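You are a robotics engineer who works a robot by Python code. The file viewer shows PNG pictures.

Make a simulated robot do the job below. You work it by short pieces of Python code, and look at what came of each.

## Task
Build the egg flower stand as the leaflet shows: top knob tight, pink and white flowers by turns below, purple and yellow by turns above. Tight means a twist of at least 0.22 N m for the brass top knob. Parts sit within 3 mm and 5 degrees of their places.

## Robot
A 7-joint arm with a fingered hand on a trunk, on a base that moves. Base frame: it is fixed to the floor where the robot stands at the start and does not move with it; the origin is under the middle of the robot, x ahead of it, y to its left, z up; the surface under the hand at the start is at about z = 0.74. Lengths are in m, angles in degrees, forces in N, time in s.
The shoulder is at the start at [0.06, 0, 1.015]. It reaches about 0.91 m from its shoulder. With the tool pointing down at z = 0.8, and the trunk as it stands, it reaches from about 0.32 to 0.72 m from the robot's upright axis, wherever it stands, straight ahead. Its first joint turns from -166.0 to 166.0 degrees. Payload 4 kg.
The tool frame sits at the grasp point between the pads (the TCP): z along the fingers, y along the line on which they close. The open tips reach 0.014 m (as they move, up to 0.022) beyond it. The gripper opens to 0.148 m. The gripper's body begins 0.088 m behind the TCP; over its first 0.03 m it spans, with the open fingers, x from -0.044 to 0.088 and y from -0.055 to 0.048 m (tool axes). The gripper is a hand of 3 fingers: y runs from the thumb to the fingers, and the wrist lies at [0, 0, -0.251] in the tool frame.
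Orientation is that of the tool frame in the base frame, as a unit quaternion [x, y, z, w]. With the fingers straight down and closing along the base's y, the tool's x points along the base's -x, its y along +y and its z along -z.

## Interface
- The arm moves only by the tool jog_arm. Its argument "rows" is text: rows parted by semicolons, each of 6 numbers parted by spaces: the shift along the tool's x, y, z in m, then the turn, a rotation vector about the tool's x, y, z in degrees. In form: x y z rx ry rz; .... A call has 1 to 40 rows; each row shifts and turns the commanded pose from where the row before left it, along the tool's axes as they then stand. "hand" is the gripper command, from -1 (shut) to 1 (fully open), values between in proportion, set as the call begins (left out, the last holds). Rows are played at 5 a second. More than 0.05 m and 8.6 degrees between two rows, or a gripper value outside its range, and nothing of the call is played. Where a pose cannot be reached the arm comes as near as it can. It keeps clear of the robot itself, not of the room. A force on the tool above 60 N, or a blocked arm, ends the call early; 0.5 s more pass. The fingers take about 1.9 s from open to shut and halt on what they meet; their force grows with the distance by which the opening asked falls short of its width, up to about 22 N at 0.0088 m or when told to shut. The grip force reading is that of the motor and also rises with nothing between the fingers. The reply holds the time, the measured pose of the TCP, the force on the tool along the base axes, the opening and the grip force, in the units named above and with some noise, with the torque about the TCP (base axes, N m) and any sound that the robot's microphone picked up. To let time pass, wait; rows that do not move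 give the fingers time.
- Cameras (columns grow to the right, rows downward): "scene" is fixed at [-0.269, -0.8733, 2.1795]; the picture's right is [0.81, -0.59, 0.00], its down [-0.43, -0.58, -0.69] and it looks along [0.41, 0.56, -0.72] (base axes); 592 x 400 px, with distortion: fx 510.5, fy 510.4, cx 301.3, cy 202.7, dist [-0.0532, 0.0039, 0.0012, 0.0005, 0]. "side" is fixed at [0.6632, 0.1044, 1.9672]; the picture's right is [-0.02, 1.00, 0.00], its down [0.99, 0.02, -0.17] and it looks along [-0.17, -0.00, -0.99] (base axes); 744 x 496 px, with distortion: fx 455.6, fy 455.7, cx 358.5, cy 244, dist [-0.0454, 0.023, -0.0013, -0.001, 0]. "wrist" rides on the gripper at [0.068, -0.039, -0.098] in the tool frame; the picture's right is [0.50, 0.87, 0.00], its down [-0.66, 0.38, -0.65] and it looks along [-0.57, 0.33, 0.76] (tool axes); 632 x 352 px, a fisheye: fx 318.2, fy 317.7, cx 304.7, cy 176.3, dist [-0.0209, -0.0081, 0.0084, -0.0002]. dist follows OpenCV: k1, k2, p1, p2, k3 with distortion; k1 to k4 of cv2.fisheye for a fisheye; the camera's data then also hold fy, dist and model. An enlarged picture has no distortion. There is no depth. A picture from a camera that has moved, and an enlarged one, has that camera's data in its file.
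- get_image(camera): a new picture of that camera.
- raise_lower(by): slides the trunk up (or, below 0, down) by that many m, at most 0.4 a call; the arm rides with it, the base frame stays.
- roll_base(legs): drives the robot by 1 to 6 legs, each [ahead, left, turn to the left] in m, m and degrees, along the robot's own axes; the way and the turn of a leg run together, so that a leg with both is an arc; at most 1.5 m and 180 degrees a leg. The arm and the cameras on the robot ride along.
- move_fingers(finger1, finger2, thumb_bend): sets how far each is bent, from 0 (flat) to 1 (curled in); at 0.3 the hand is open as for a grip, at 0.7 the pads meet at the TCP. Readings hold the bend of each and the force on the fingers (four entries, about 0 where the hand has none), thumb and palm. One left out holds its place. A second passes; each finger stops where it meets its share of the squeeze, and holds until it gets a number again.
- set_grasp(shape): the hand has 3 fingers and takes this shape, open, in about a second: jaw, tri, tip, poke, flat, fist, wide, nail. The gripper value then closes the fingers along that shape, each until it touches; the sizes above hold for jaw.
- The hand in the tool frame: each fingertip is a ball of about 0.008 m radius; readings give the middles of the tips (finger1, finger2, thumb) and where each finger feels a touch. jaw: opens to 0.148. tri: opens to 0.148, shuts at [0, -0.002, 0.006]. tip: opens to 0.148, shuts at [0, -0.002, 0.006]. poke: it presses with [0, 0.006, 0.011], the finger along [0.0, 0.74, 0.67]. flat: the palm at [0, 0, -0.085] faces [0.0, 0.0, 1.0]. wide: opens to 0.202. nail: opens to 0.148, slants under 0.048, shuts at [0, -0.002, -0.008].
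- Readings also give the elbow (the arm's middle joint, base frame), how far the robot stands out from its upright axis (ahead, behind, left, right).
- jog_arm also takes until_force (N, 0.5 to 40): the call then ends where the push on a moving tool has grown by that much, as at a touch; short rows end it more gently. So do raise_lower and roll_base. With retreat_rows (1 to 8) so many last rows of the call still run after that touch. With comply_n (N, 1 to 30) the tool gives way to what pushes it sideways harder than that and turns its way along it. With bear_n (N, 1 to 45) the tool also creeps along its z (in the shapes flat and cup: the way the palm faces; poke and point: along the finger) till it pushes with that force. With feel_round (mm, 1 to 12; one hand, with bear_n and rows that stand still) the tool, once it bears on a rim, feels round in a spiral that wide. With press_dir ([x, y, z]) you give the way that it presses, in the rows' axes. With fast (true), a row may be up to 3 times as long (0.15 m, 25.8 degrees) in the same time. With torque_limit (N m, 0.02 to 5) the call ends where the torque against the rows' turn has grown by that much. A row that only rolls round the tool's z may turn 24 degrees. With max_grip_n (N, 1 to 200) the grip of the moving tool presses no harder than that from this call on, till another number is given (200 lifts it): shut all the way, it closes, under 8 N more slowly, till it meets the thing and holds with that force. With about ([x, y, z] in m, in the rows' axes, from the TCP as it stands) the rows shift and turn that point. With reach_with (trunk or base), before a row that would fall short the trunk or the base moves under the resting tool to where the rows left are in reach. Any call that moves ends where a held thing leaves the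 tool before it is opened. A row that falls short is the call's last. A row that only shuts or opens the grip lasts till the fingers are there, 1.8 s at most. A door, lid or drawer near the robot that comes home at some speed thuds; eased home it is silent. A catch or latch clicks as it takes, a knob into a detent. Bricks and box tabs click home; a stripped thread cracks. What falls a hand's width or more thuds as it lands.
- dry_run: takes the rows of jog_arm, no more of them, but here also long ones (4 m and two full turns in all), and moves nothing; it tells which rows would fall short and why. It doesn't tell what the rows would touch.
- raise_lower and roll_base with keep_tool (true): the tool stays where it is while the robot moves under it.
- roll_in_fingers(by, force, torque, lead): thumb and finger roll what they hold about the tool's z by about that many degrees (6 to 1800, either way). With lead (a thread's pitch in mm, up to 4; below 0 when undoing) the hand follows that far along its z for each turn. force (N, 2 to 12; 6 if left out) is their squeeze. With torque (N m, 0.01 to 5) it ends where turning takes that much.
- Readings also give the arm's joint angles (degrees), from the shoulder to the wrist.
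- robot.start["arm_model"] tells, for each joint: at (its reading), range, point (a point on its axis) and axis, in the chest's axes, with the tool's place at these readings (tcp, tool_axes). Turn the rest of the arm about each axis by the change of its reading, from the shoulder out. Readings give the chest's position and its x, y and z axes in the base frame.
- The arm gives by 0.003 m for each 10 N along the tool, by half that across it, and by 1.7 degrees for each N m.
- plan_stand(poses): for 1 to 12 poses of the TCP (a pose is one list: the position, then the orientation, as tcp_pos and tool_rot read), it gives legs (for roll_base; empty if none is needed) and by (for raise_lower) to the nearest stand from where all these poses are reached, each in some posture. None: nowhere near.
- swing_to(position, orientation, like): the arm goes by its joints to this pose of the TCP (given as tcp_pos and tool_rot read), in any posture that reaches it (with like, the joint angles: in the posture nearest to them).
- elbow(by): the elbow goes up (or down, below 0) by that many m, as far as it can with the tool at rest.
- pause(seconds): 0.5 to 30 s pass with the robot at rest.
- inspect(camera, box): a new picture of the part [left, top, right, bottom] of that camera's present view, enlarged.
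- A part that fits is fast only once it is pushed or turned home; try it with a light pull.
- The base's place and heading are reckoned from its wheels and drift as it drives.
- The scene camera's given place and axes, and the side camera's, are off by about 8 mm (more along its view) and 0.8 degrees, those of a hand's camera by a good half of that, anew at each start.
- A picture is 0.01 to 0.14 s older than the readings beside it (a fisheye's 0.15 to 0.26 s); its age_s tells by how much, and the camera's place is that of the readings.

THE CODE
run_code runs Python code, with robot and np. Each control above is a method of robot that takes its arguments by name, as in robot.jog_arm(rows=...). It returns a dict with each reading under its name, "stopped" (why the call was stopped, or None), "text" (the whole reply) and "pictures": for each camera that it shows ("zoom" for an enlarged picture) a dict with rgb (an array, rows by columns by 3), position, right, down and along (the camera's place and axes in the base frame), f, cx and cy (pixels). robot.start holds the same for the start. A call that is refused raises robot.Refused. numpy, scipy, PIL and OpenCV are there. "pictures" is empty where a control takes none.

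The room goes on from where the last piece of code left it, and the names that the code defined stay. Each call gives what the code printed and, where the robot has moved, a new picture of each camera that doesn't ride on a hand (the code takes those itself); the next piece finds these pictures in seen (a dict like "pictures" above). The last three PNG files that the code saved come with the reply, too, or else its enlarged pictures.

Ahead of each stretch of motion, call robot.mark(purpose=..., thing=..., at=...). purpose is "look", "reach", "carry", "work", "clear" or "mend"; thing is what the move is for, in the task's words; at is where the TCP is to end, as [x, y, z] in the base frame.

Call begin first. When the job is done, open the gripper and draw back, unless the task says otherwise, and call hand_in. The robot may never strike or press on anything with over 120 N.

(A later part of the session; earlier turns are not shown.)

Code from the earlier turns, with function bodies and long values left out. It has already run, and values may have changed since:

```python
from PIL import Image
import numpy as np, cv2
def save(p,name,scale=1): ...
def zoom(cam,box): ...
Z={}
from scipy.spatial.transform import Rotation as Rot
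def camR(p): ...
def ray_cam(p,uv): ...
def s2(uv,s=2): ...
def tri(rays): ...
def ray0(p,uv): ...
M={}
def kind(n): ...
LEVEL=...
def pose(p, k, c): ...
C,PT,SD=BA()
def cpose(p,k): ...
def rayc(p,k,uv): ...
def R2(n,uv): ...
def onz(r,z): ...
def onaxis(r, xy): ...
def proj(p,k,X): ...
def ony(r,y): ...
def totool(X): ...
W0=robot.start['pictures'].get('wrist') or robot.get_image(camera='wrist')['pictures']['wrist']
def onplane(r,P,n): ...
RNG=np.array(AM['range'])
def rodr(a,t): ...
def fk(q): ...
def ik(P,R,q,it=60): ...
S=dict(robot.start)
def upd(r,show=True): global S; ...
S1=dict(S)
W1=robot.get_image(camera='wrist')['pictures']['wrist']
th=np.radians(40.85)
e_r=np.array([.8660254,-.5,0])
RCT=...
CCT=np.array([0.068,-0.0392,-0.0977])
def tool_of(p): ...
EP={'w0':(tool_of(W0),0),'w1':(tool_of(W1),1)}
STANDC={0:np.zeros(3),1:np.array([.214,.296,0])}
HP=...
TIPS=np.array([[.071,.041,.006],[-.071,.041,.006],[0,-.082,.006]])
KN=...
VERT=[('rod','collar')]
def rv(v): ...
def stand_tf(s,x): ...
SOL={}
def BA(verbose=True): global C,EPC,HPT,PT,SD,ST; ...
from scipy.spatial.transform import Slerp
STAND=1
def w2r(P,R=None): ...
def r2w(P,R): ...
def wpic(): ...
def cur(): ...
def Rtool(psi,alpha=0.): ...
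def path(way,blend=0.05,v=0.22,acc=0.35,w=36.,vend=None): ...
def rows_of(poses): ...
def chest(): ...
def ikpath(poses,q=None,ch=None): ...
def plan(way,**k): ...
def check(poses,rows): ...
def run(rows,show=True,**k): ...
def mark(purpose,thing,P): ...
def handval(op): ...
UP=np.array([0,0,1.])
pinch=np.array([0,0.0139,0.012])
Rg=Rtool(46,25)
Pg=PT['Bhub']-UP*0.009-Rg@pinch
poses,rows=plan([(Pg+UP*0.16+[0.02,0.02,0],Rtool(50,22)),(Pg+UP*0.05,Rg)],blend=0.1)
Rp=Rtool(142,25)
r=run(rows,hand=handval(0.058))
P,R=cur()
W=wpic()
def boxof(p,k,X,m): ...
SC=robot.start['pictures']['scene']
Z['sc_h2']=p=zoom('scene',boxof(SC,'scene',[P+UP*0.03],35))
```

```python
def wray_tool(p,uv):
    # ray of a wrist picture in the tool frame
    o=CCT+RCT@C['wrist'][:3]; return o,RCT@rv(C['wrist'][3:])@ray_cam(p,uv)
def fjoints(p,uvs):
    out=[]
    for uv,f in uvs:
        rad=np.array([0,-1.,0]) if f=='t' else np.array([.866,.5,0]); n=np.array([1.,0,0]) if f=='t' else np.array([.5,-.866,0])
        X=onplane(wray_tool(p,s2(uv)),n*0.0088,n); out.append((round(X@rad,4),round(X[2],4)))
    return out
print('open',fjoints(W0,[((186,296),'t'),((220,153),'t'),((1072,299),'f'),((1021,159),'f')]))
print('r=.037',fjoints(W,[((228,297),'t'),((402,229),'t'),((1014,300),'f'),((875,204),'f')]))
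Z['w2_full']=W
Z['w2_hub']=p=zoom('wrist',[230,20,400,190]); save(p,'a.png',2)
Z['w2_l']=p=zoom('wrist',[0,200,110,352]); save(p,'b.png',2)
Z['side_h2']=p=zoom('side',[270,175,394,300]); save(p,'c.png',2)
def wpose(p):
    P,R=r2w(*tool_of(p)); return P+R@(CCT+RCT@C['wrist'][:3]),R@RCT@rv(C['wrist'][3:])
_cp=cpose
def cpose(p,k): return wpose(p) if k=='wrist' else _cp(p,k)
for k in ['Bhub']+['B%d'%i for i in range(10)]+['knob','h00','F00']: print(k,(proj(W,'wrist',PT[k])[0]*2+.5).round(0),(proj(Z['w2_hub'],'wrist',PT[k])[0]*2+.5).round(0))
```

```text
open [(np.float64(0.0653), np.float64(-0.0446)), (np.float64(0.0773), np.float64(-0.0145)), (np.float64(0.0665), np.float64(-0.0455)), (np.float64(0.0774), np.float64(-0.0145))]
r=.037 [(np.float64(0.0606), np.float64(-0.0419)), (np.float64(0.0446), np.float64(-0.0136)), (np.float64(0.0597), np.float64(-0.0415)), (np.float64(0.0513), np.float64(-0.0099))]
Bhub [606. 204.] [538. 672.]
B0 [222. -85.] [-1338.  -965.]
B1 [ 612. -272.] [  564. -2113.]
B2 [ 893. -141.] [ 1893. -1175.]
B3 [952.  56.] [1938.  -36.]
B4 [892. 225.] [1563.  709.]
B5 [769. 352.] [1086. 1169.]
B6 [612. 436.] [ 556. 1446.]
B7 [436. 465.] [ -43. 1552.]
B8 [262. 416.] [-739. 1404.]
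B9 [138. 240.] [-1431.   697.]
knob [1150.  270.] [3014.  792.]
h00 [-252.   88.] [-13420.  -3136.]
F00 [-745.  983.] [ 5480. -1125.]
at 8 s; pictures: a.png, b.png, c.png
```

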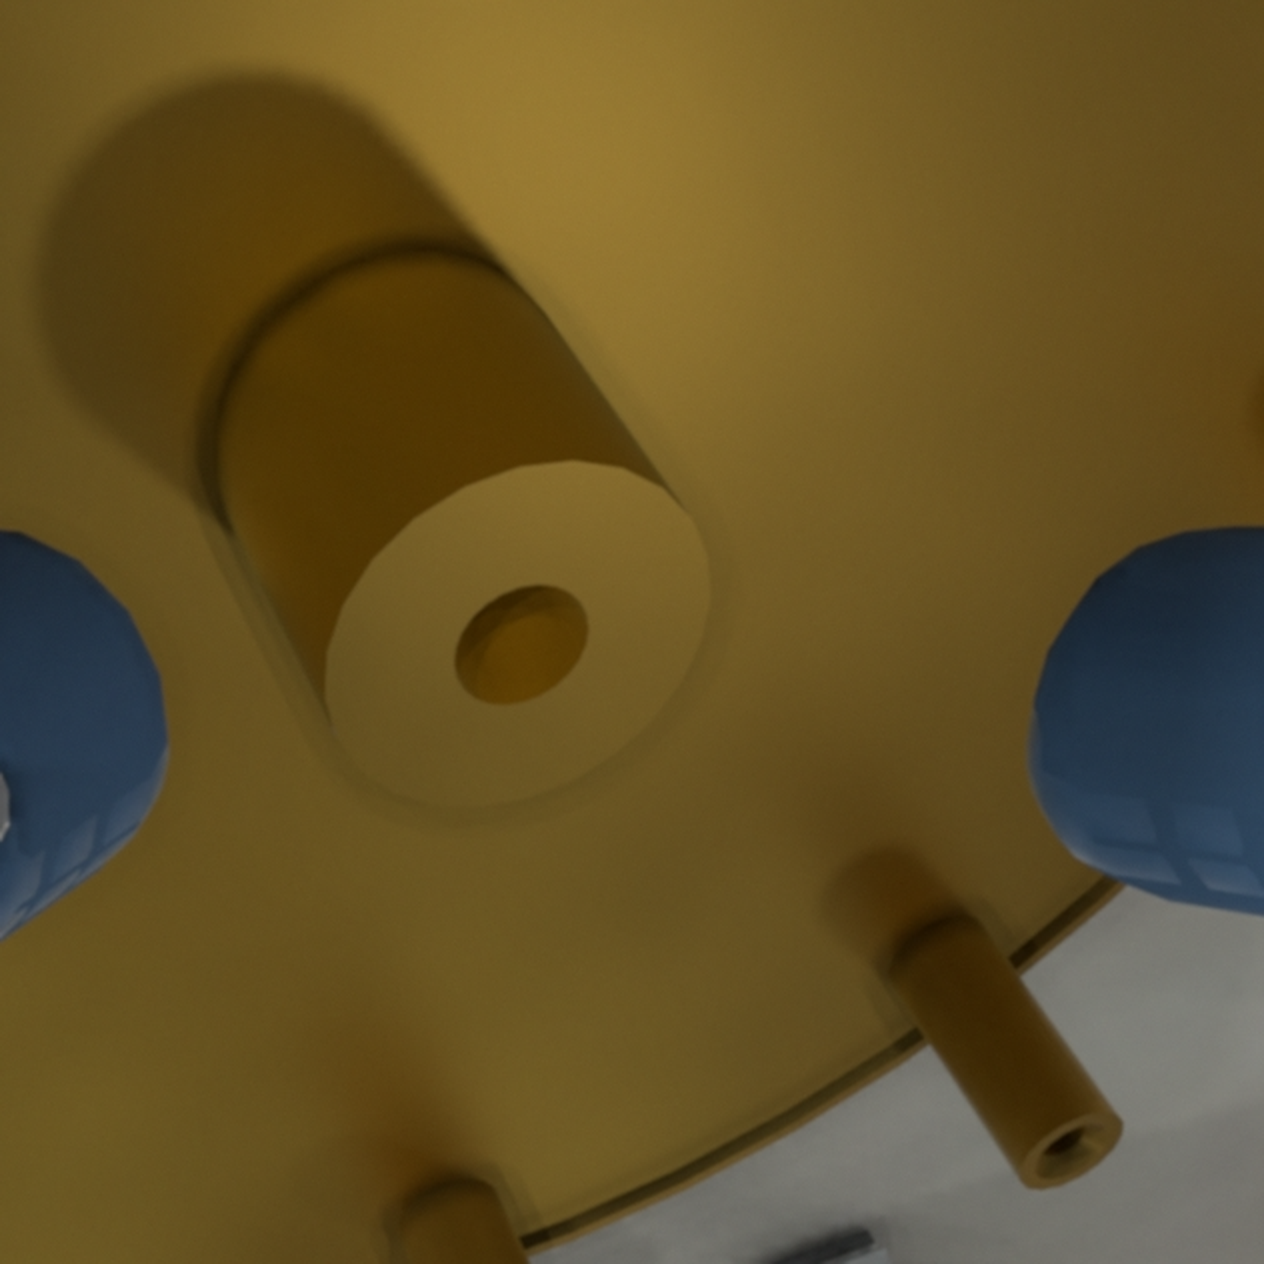

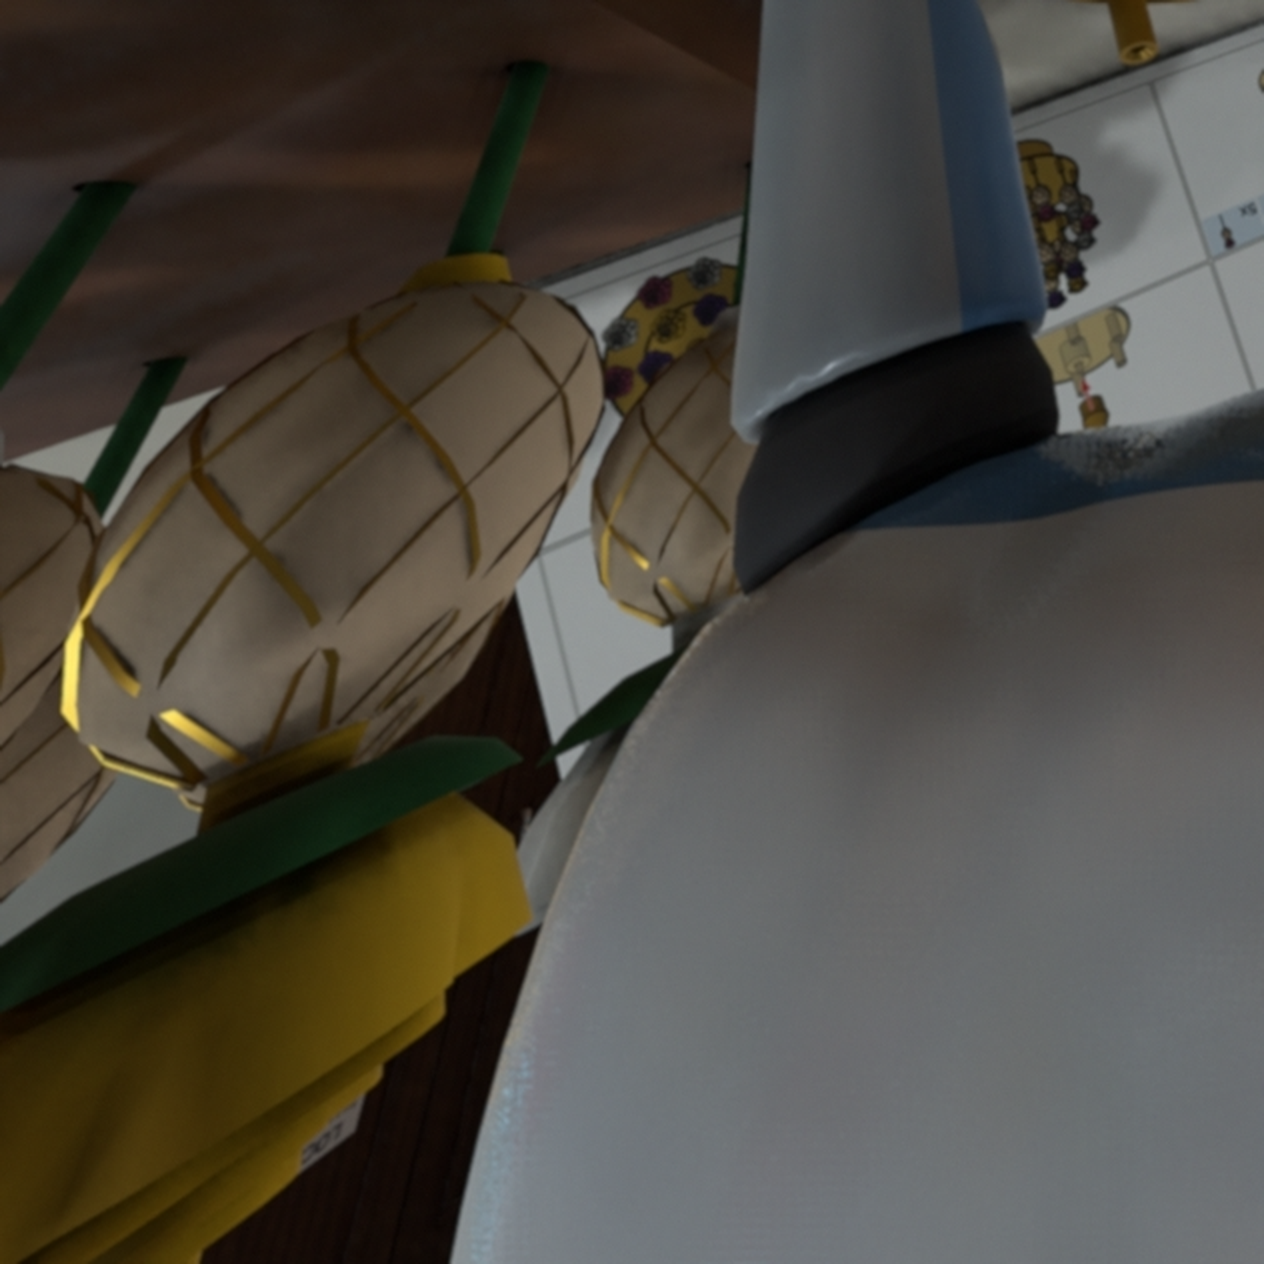

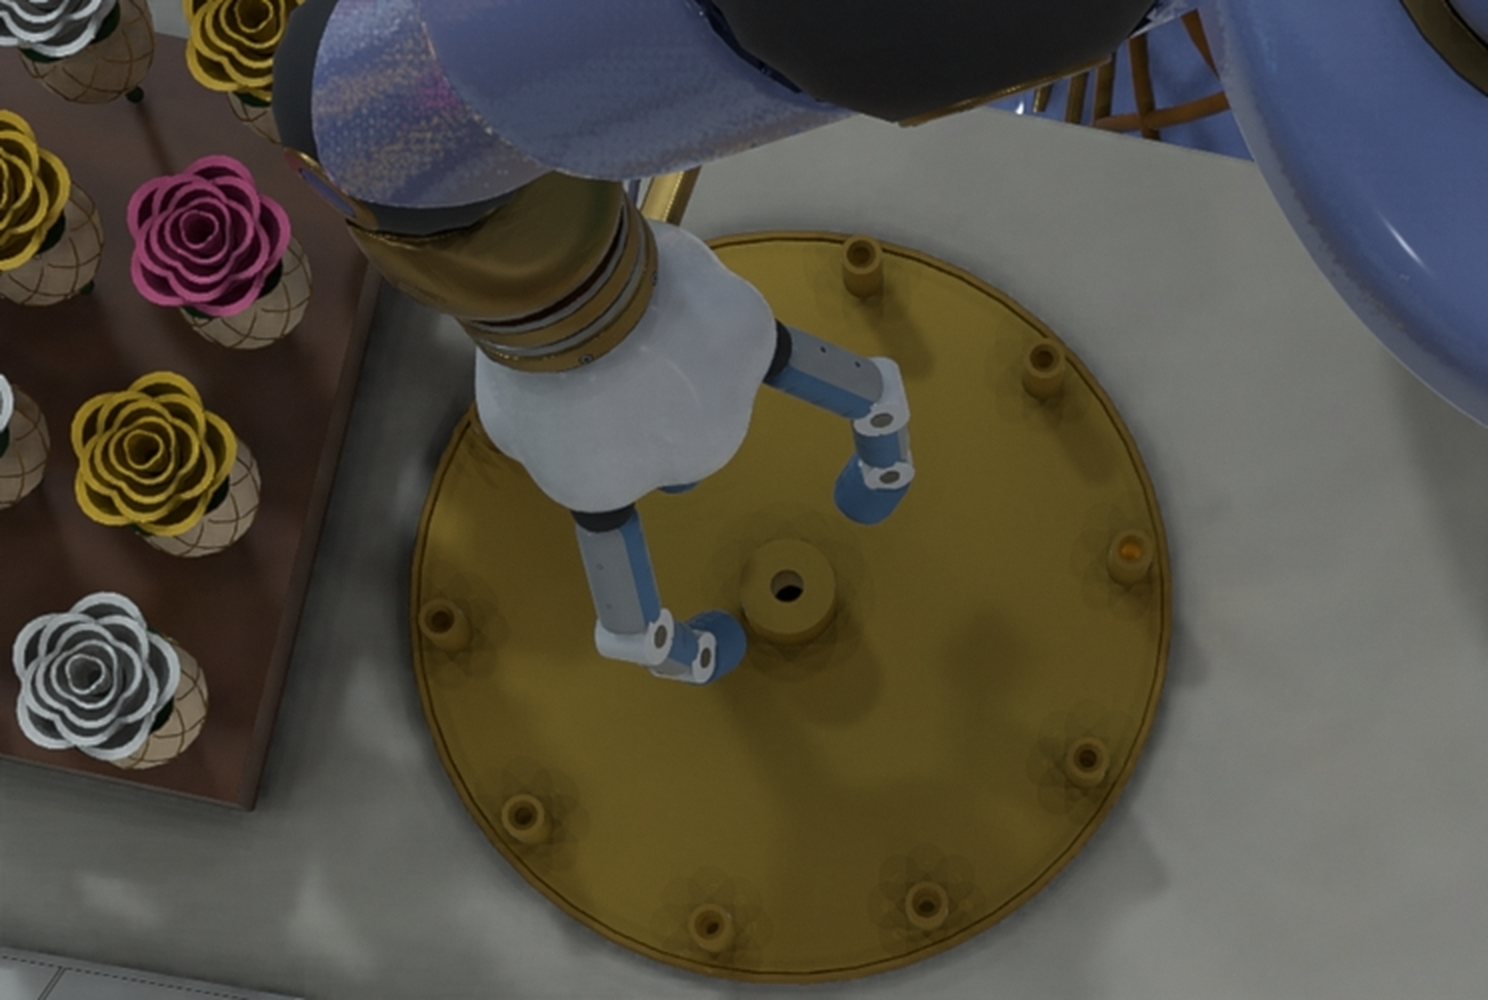

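```python
for k,uv in {'B9':(137,231),'B7':(432,456),'B3':(945,46),'knob':(1143,264)}.items(): M[k].append(('w2_full',uv))
M['Bhub'].append(('w2_hub',(521,645)));M['B5'].append(('w2_hub',(1072,1150)))
KN+=[('side_h2','w2',(866,492),np.array([.032,.0185,.006]),.001),('side_h2','w2',(715,642),np.array([-.032,.0185,.006]),.001)]
BA()
for k in ['Bhub','B0','Shub','spacer','knob','collar','rod','F00','F33']: print(k,PT[k].round(4),(SD[k]*1000).round(1))
print({k:v.round(4) for k,v in HPT.items()})
P,R=cur(); print('hub in tool',((PT['Bhub']-P)@R).round(4))
# tip balls drawn over the wrist picture
def drawballs(p,Xs,rad,name,sc=2):
    im=np.array(Image.fromarray(p['rgb']).resize((p['rgb'].shape[1]*sc,p['rgb'].shape[0]*sc),Image.LANCZOS)); o,_=cpose(p,'wrist')
    for X in Xs:
        d=(X-o);D=np.linalg.norm(d);d/=D;a=np.cross(d,[0,0,1.]);a/=np.linalg.norm(a);b=np.cross(d,a);t=np.linspace(0,6.283,40)
        pts=X-d*rad**2/D+rad*np.sqrt(1-(rad/D)**2)*(np.outer(np.cos(t),a)+np.outer(np.sin(t),b))
        uv=(proj(p,'wrist',pts)+.5)*sc-.5; cv2.polylines(im,[np.int32(uv*16)],True,(255,0,0),1,cv2.LINE_AA,4)
    Image.fromarray(im).save(name)
drawballs(W,[P+R@np.array(t) for t in ([.032,.0185,.006],[-.032,.0185,.006],[0,-.037,.006])],0.0085,'a.png')
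```

```text
res B9 side_big [2.4 0.1]
  res knob w2_full [4.4 1.5]
  res S0 w1_small [-0.  -2.3]
  hand tm sc_hand [-0.6 -2.1]
  tip sc_hand [1.5 1.5]
  tip side_hand [ 2.1 -0.3]
  tip sc_hand1 [1.8 0.3]
  tip side_hand1 [2.  0.2]
  tip side_h2 [-2.5  0.9]
  tip side_h2 [-0.2 -2.1]
chi2 211.3 dof 196
side [-5.4 -5.5  3.9] [ 0.14  0.35 -0.35] sd [1.3 1.1 1.3] [0.06 0.06 0.1 ]
scene [-7.7 -2.6  1.6] [-0.48 -0.61  0.23] sd [2.5 1.3 1.8] [0.04 0.09 0.07]
wrist [-4.4  1.9  1.8] [0.31 0.66 0.2 ] sd [0.4 0.4 0.6] [0.06 0.08 0.07]
stand 1 [2.4 4. ] -0.21 sd [0.58 0.61 0.08]
w0 [ 0.  -0.  -0.2] [-0.01 -0.05  0.02]
w1 [ 0.1  0.1 -0.2] [-0.07  0.04 -0.02]
w2 [-0.1 -0.1  0.4] [ 0.1  -0.05  0.03]
Bhub [0.4627 0.0471 0.7742] [0.6 0.6 0.6]
B0 [ 0.3588 -0.0012  0.7781] [0.6 0.6 0.6]
Shub [0.8715 0.4807 0.7742] [1.2 1.2 0.7]
spacer [0.838  0.3333 0.8247] [1.  1.1 0.7]
knob [0.7267 0.5053 0.7901] [1.1 1.  0.7]
collar [0.5369 0.5489 0.8148] [1.1 0.8 0.8]
rod [0.5372 0.5489 0.9787] [1.  0.8 0.8]
F00 [ 0.3161 -0.1111  0.9168] [0.7 0.6 0.7]
F33 [ 0.4776 -0.3487  0.9167] [0.9 0.9 0.7]
{'dot': array([ 0.0697, -0.0486, -0.0988]), 'fd': array([ 0.0716,  0.0322, -0.0142]), 'fm': array([ 0.0618,  0.0256, -0.0463]), 'td': array([ 0.0082, -0.0785, -0.0147]), 'tm': array([ 0.0087, -0.0662, -0.0458])}
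hub in tool [-0.0005 -0.0049  0.0506]
at 8 s; pictures: a.png
```

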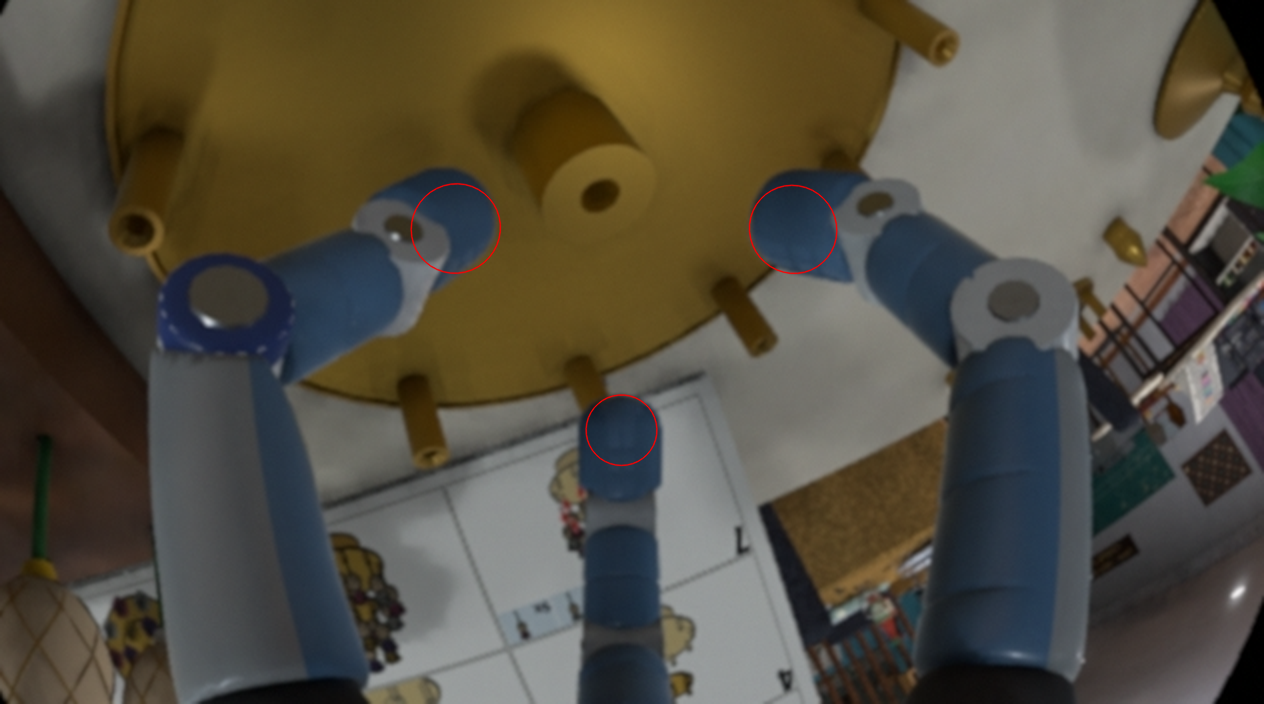

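```python
KN=[(n,e,uv,Y-np.array([0,0,.0015]),.0015) for n,e,uv,Y,s in KN]
BA(False)
def fing(r): print('bend',r['bend'],'forces',r['finger forces'],'tips',r['fingertips'],{k:v for k,v in r.items() if 'touch' in k or 'sound' in k})
pinch=np.array([0,0.013,0.006]); Rg=Rtool(46,26)
Pg=PT['Bhub']-UP*0.0068-Rg@pinch; print(Pg,PT['Bhub'])
mark('reach','large tray',Pg)
r=upd(robot.move_fingers(thumb_bend=0.655)); fing(r)
```

```text
chi2 190.4 dof 196
side [-5.5 -5.3  1.1] [ 0.14  0.37 -0.34] sd [1.4 1.2 1.5] [0.06 0.07 0.1 ]
scene [-8.  -3.7 -1.2] [-0.47 -0.6   0.23] sd [2.6 1.3 2.1] [0.04 0.09 0.08]
wrist [-4.2  3.   0.7] [0.3  0.65 0.2 ] sd [0.5 0.6 0.8] [0.06 0.08 0.08]
stand 1 [2.8 4.5] -0.21 sd [0.64 0.63 0.08]
[0.4530375  0.03683588 0.76822945] [0.46298122 0.04713291 0.77533551]
t 8.9 stop None tcp [0.4489, 0.0315, 0.8224] [0.364, 0.906, 0.199, 0.078] F [0.2, -0.1, 0.3] T [0.0, -0.01, 0.03] open 0.0329 grip 0.1 q [51.0, 42.1, -24.9, 126.7, 59.1, 45.7, -172.2]
bend [0.54, 0.54, 0.65] forces [0.0, 0.1, 0.0, 0.1, 0.0, 0.0] tips [[0.0324, 0.0182, 0.0059], [-0.0319, 0.0189, 0.0059], [-0.0001, -0.0174, 0.0059]] {}
at 9 s; pictures: scene, side
```

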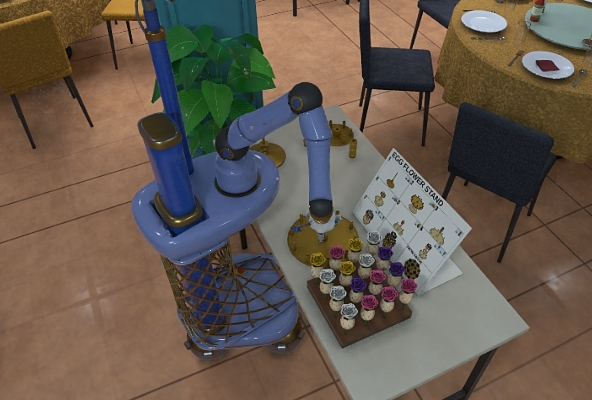

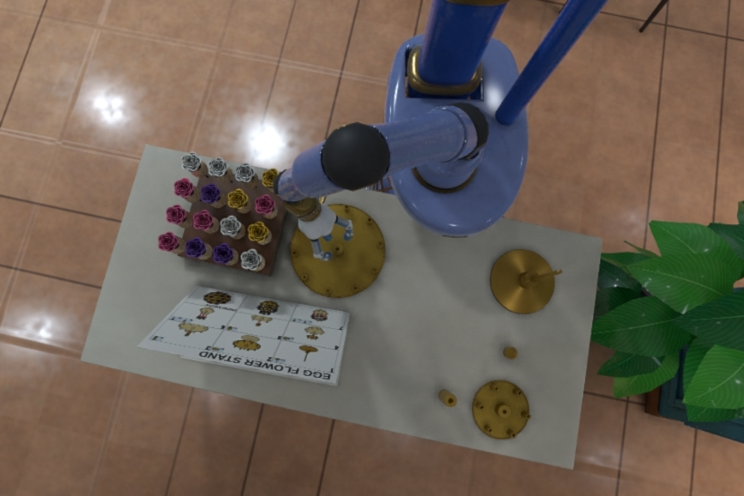

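```python
P,R=cur()
poses,rows=plan([(Pg+UP*0.025,Rg),(Pg,Rg)],blend=0.015,v=0.025)
r=run(rows,until_force=4); fing(r)
P,R=cur(); print('err',(P-Pg).round(4),np.degrees(Rot.from_matrix(R@Rg.T).as_rotvec()).round(2))
W=wpic(); save(W,'a.png',2); EP['w3']=(tool_of(W),1); Z['w3_full']=W
Z['w3_hub']=p=zoom('wrist',[215,70,435,290]); save(p,'b.png',2)
print(proj(p,'wrist',PT['Bhub'])*2+.5)
```

```text
t 11.5 stop None tcp [0.4508, 0.0336, 0.7694] [0.365, 0.903, 0.211, 0.086] F [-0.5, 0.4, -0.2] T [0.01, -0.07, 0.0] open 0.0329 grip 0.0 q [66.8, 48.7, -7.5, 123.8, 56.1, 35.1, -172.6]
bend [0.54, 0.54, 0.65] forces [0.0, 0.0, 0.0, 0.0, 0.0, 0.0] tips [[0.0324, 0.0182, 0.0059], [-0.0319, 0.0189, 0.0059], [-0.0001, -0.0174, 0.0059]] {}
err [-0.0004  0.0005  0.0018] [ 0.13 -0.24 -0.17]
[[698.88372812 587.08343265]]
at 11 s; pictures: scene, side, a.png, b.png
```

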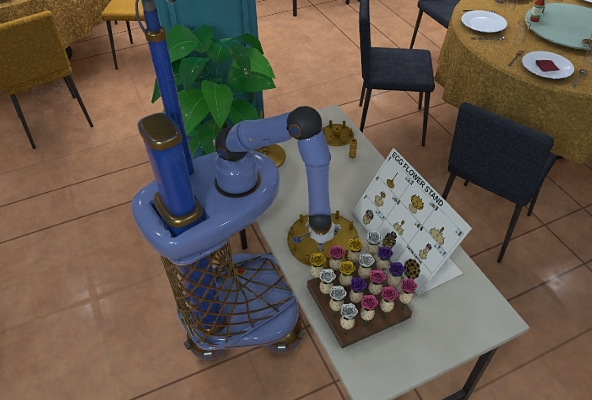

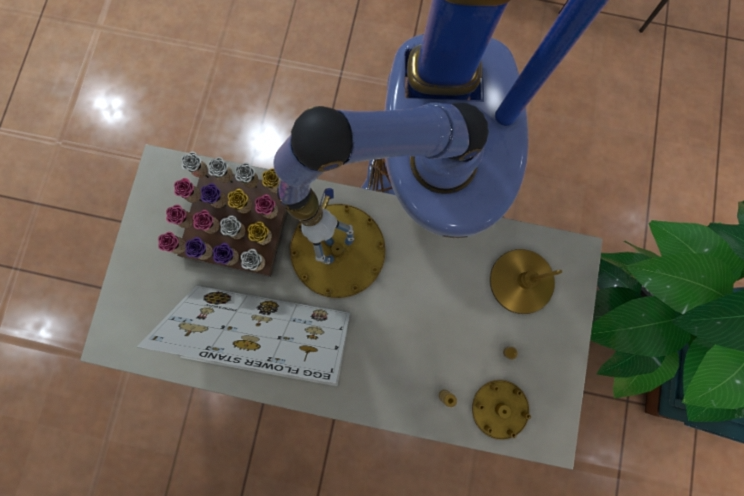

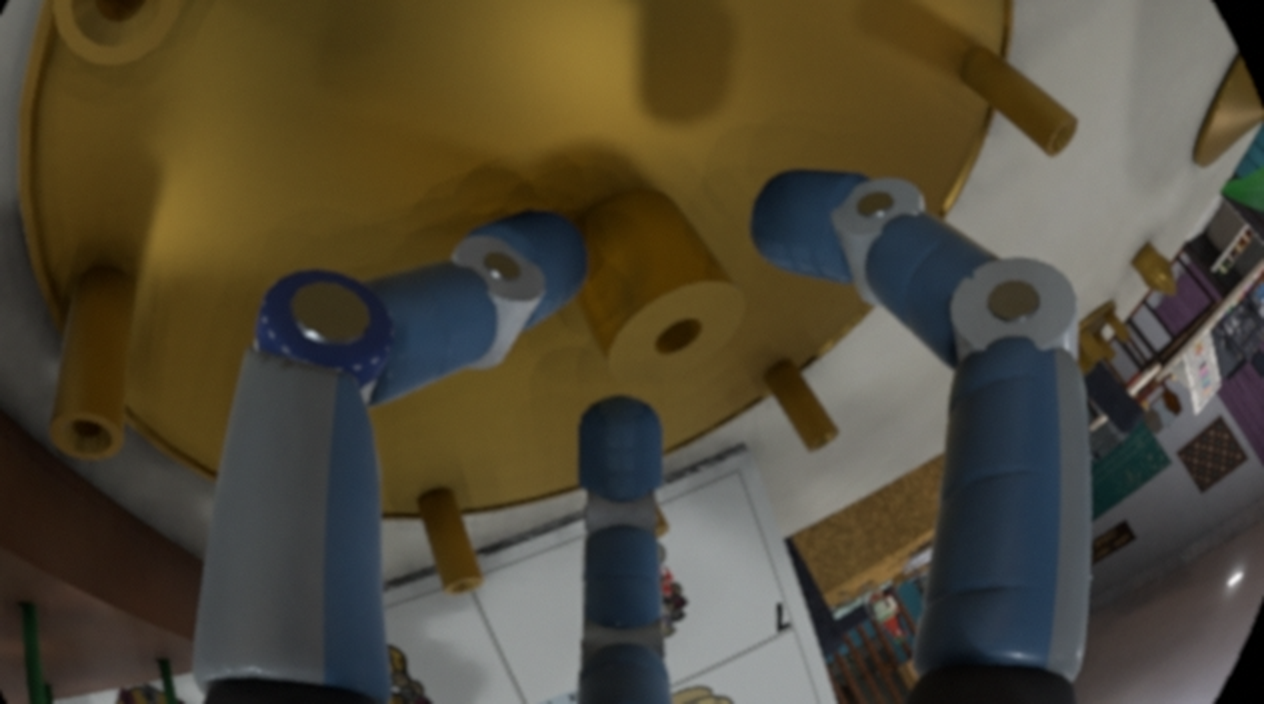

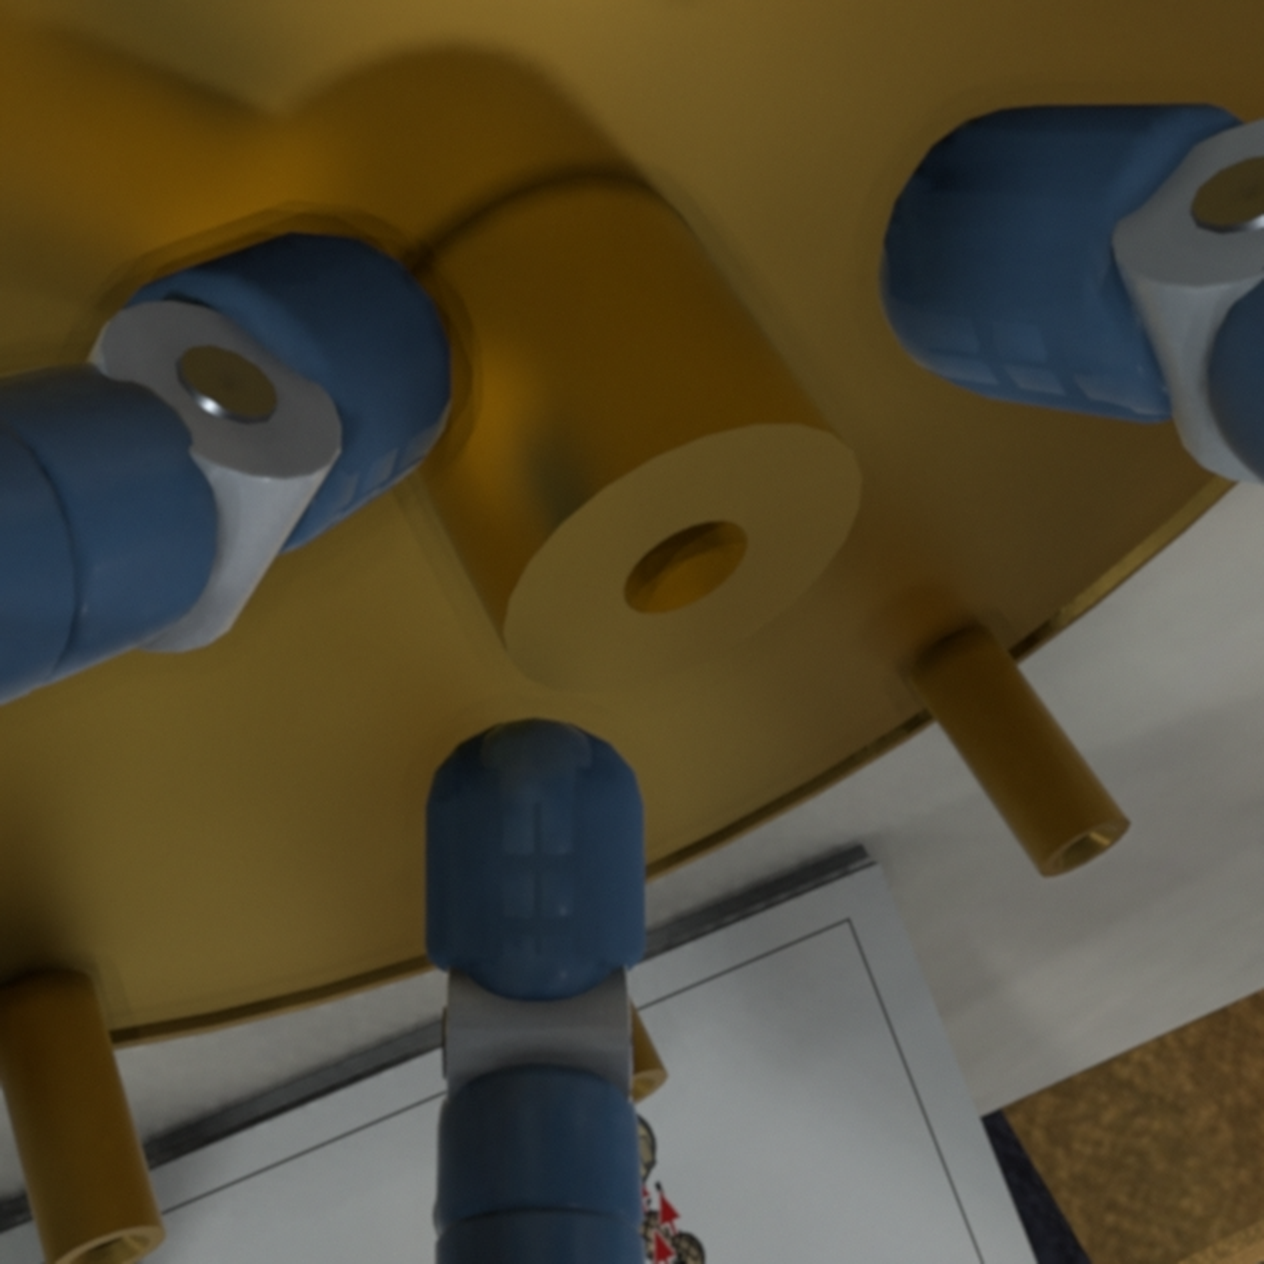

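```python
p2=zoom('wrist',[215,70,435,290]); p=Z['w3_hub']
print(p['position'],p2['position'],p['age_s'],p2['age_s'],np.abs(p['rgb'].astype(int)-p2['rgb']).mean())
def shift(a,b,box):
    A=cv2.cvtColor(a,cv2.COLOR_RGB2GRAY).astype(np.float32)[box[1]:box[3],box[0]:box[2]];B=cv2.cvtColor(b,cv2.COLOR_RGB2GRAY).astype(np.float32)[box[1]:box[3],box[0]:box[2]]
    return cv2.phaseCorrelate(A,B,cv2.createHanningWindow(A.shape[::-1],cv2.CV_32F))
print(shift(p['rgb'],p2['rgb'],[250,200,440,350]))
P,R=cur(); print('err',(P-Pg).round(4), proj(p2,'wrist',PT['Bhub'])*2+.5)
print('thumb r=.0174',fjoints(W,[((330,313),'t'),((501,266),'t')]))
```

```text
[0.3473 0.0246 0.8402] [0.3473 0.0246 0.8402] 0.187 0.187 3.5012768386476525
((-0.015191638001368801, 0.018066268215747527), 1.086811219851176)
err [-0.0004  0.0005  0.0018] [[698.88372812 587.08343265]]
thumb r=.0174 [(np.float64(0.0488), np.float64(-0.0402)), (np.float64(0.0284), np.float64(-0.0148))]
at 11 s; pictures: 061_zoom.png
```

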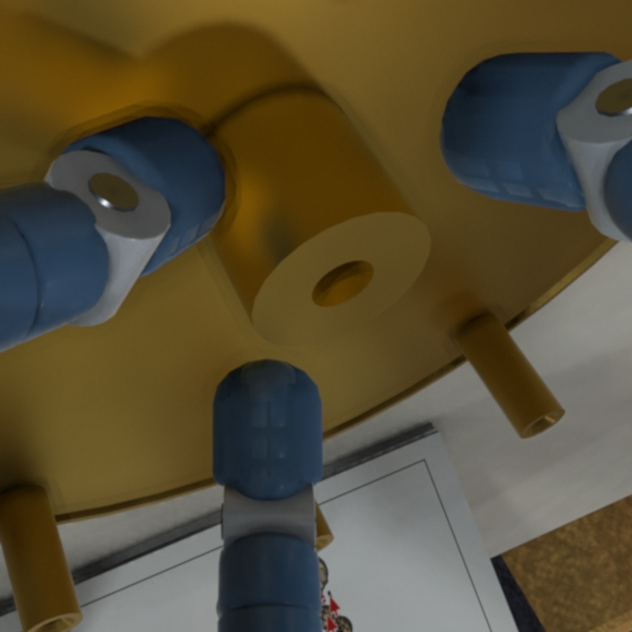

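```python
r=upd(robot.pause(seconds=0.5))
p2=zoom('wrist',[215,70,435,290]); print(shift(p['rgb'],p2['rgb'],[250,200,440,350]))
P,R=cur(); print('err',(P-Pg).round(4), proj(p2,'wrist',PT['Bhub'])*2+.5, p2['position'],p2['cx'],p2['cy'],p['cx'],p['cy'])
W=wpic(); EP['w3']=(tool_of(W),1); Z['w3_full']=W; Z['w3_hub']=p2; save(p2,'a.png',2); save(W,'b.png',2)
```

```text
t 12.0 stop None tcp [0.4508, 0.0335, 0.7691] [0.365, 0.903, 0.21, 0.086] F [0.0, -0.3, 0.5] T [-0.02, -0.03, 0.02] open 0.0329 grip 0.1 q [66.8, 48.7, -7.5, 123.8, 56.2, 35.0, -172.7]
((6.648754036840771, 9.982413699948836), 1.032040344344245)
err [-0.0004  0.0004  0.0016] [[701.23568351 588.73565432]] [0.3473 0.0246 0.84  ] 252.9 304.2 252.9 304.2
at 12 s; pictures: scene, side, a.png, b.png
```

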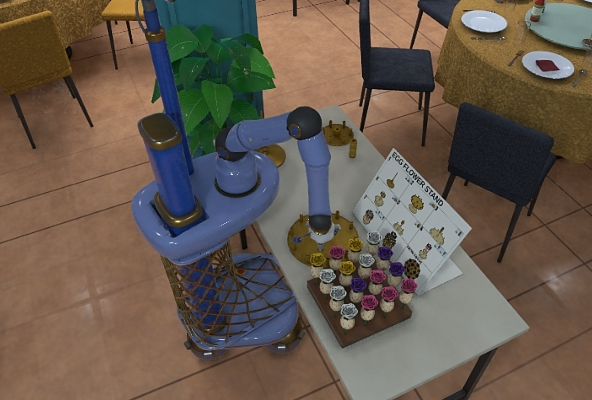

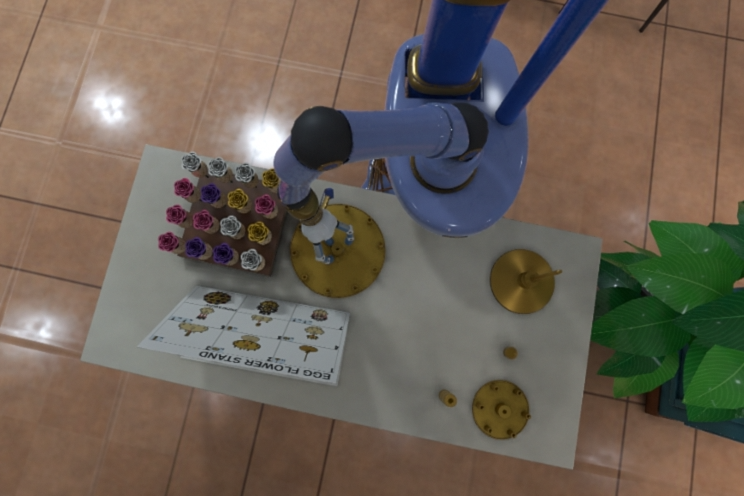

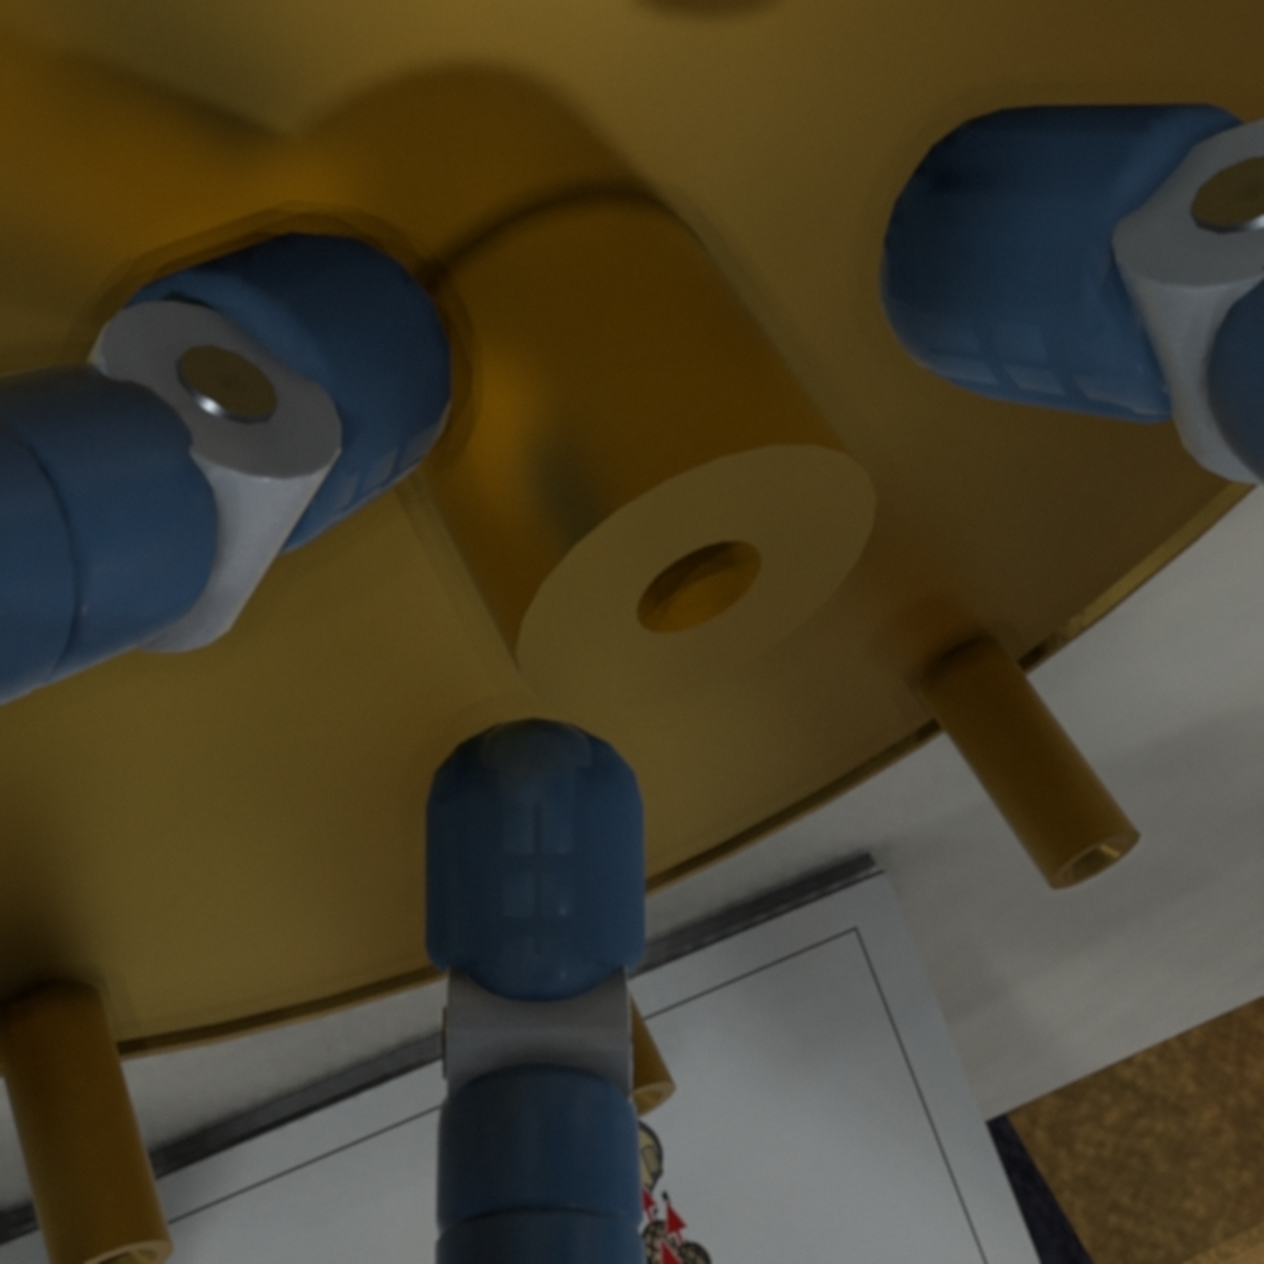

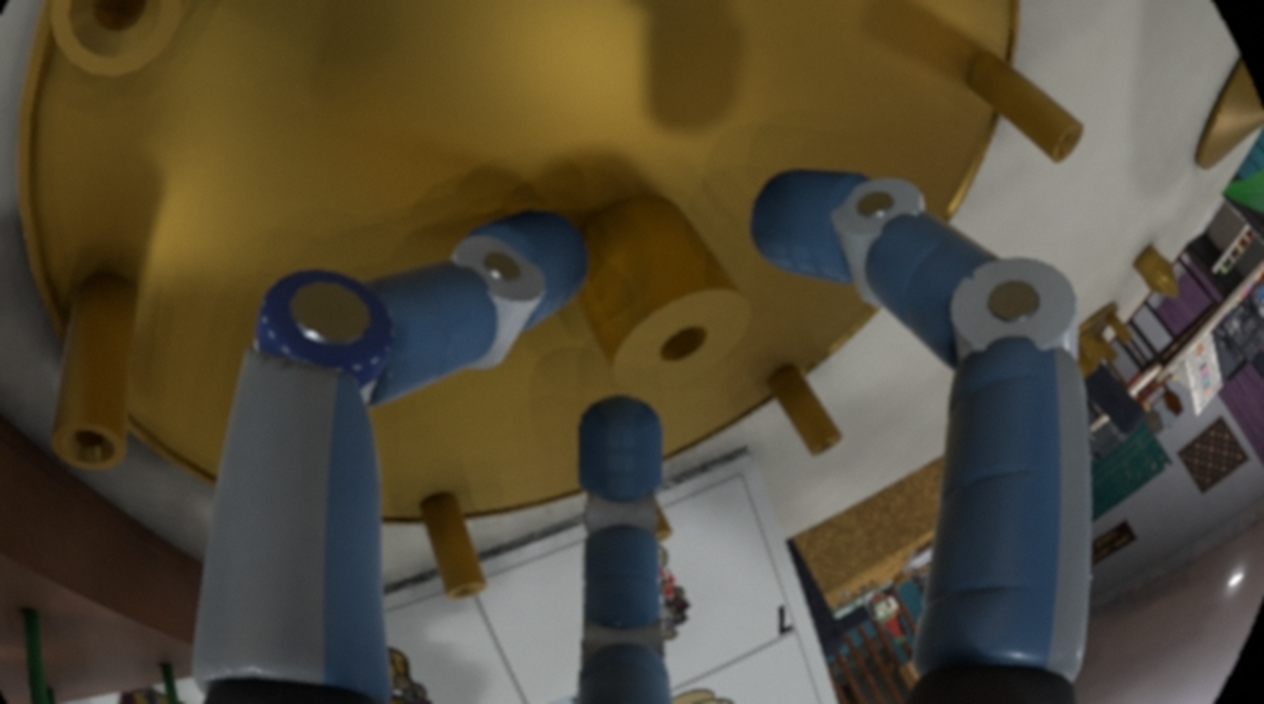

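```python
for k,uv in {'B9':(90,443),'B3':(1069,142),'B7':(465,587),'B5':(824,441)}.items(): M[k].append(('w3_full',uv))
M['Bhub'].append(('w3_hub',(699,587)))
ZR='0 0 0 0 0 0'
def wrow(d,R): return ' '.join('%.5f'%x for x in R.T@np.asarray(d))+' 0 0 0'
r=run([wrow([0.0002,-0.0002,-0.0023],R)]); 
r=upd(robot.move_fingers(finger1=0.7,finger2=0.7)); fing(r); print(r['text'])
```

```text
t 12.4 stop None tcp [0.4516, 0.0331, 0.7664] [0.365, 0.903, 0.21, 0.086] F [0.0, -0.4, 0.4] T [-0.02, 0.02, 0.0] open 0.0329 grip 0.1 q [68.5, 49.1, -5.6, 123.6, 54.9, 33.7, -171.9]
t 13.7 stop None tcp [0.4517, 0.034, 0.7681] [0.365, 0.903, 0.211, 0.086] F [1.3, 1.0, 4.8] T [0.06, -0.07, 0.02] open 0.0197 grip 5.9 q [68.5, 49.1, -5.6, 123.6, 54.9, 33.9, -171.9]
bend [0.6, 0.6, 0.65] forces [5.6, 6.1, 0.0, 0.0, 0.1, 0.0] tips [[0.0216, 0.01, 0.0108], [-0.0208, 0.0113, 0.0104], [-0.0001, -0.0174, 0.0059]] {'touch': [[0.0149, 0.0108, 0.0114], [-0.0152, 0.0099, 0.0097], None]}
time: 13.7
tcp_pos: [0.4517, 0.034, 0.7681]
tool_rot: [0.365, 0.903, 0.211, 0.086]
ft_force: [1.3, 1.0, 4.8]
mean force: [0.4, 0.55, 0.73]
wrist_torque: [0.06, -0.07, 0.02]
opening: 0.0197
finger_force: 5.9
shape: fingers
bend: [0.6, 0.6, 0.65]
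finger forces: [5.6, 6.1, 0.0, 0.0, 0.1, 0.0]
fingertips: [[0.0216, 0.01, 0.0108], [-0.0208, 0.0113, 0.0104], [-0.0001, -0.0174, 0.0059]]
touch: [[0.0149, 0.0108, 0.0114], [-0.0152, 0.0099, 0.0097], -]
joint angles: [68.5, 49.1, -5.6, 123.6, 54.9, 33.9, -171.9]
elbow: [0.3694, 0.0373, 1.3071]
trunk travel left (down, up): [-0.549, 0.041]
robot x, y, heading: [0.2172, 0.2992, -0.4]
stands out: [0.284, 0.343, 0.329, 0.404]
chest position: [0.2143, 0.296, 1.1131]
chest axes: [[1.0, -0.0031, 0.0], [0.0031, 1.0, -0.0002], [0.0, 0.0002, 1.0]]
at 14 s; pictures: scene, side
```

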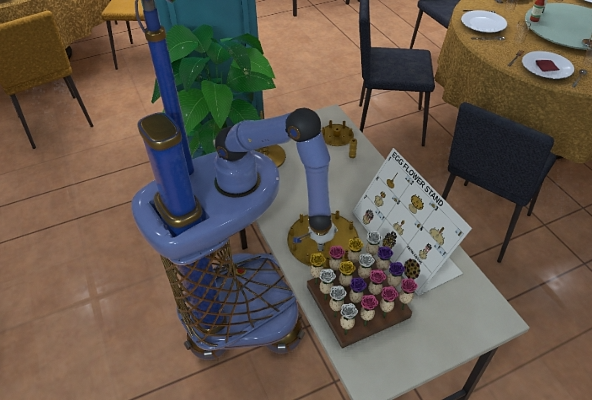

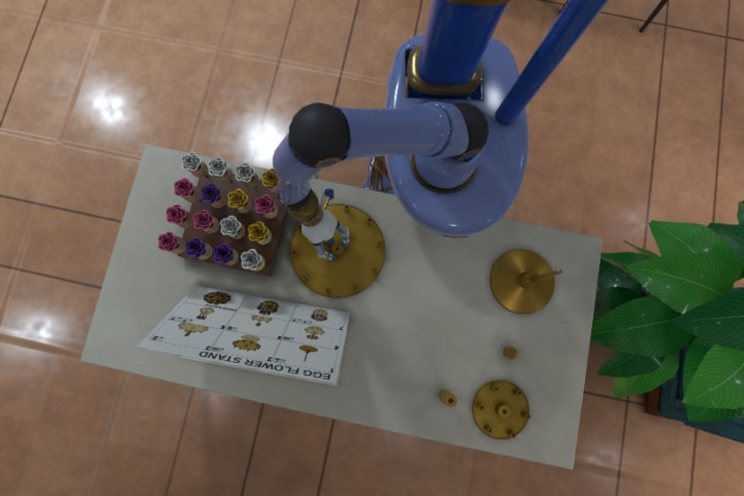

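```python
W=wpic(); save(W,'b.png',2)
p=zoom('wrist',[215,70,435,290]); save(p,'a.png',2)
P,R=cur(); print((P-Pg).round(4),proj(p,'wrist',PT['Bhub'])*2+.5, ((PT['Bhub']-P)@R).round(4))
```

```text
[ 0.0005  0.0005 -0.0001] [[708.69512928 599.30278557]] [ 0.      0.0154 -0.0005]
at 14 s; pictures: b.png, a.png
```

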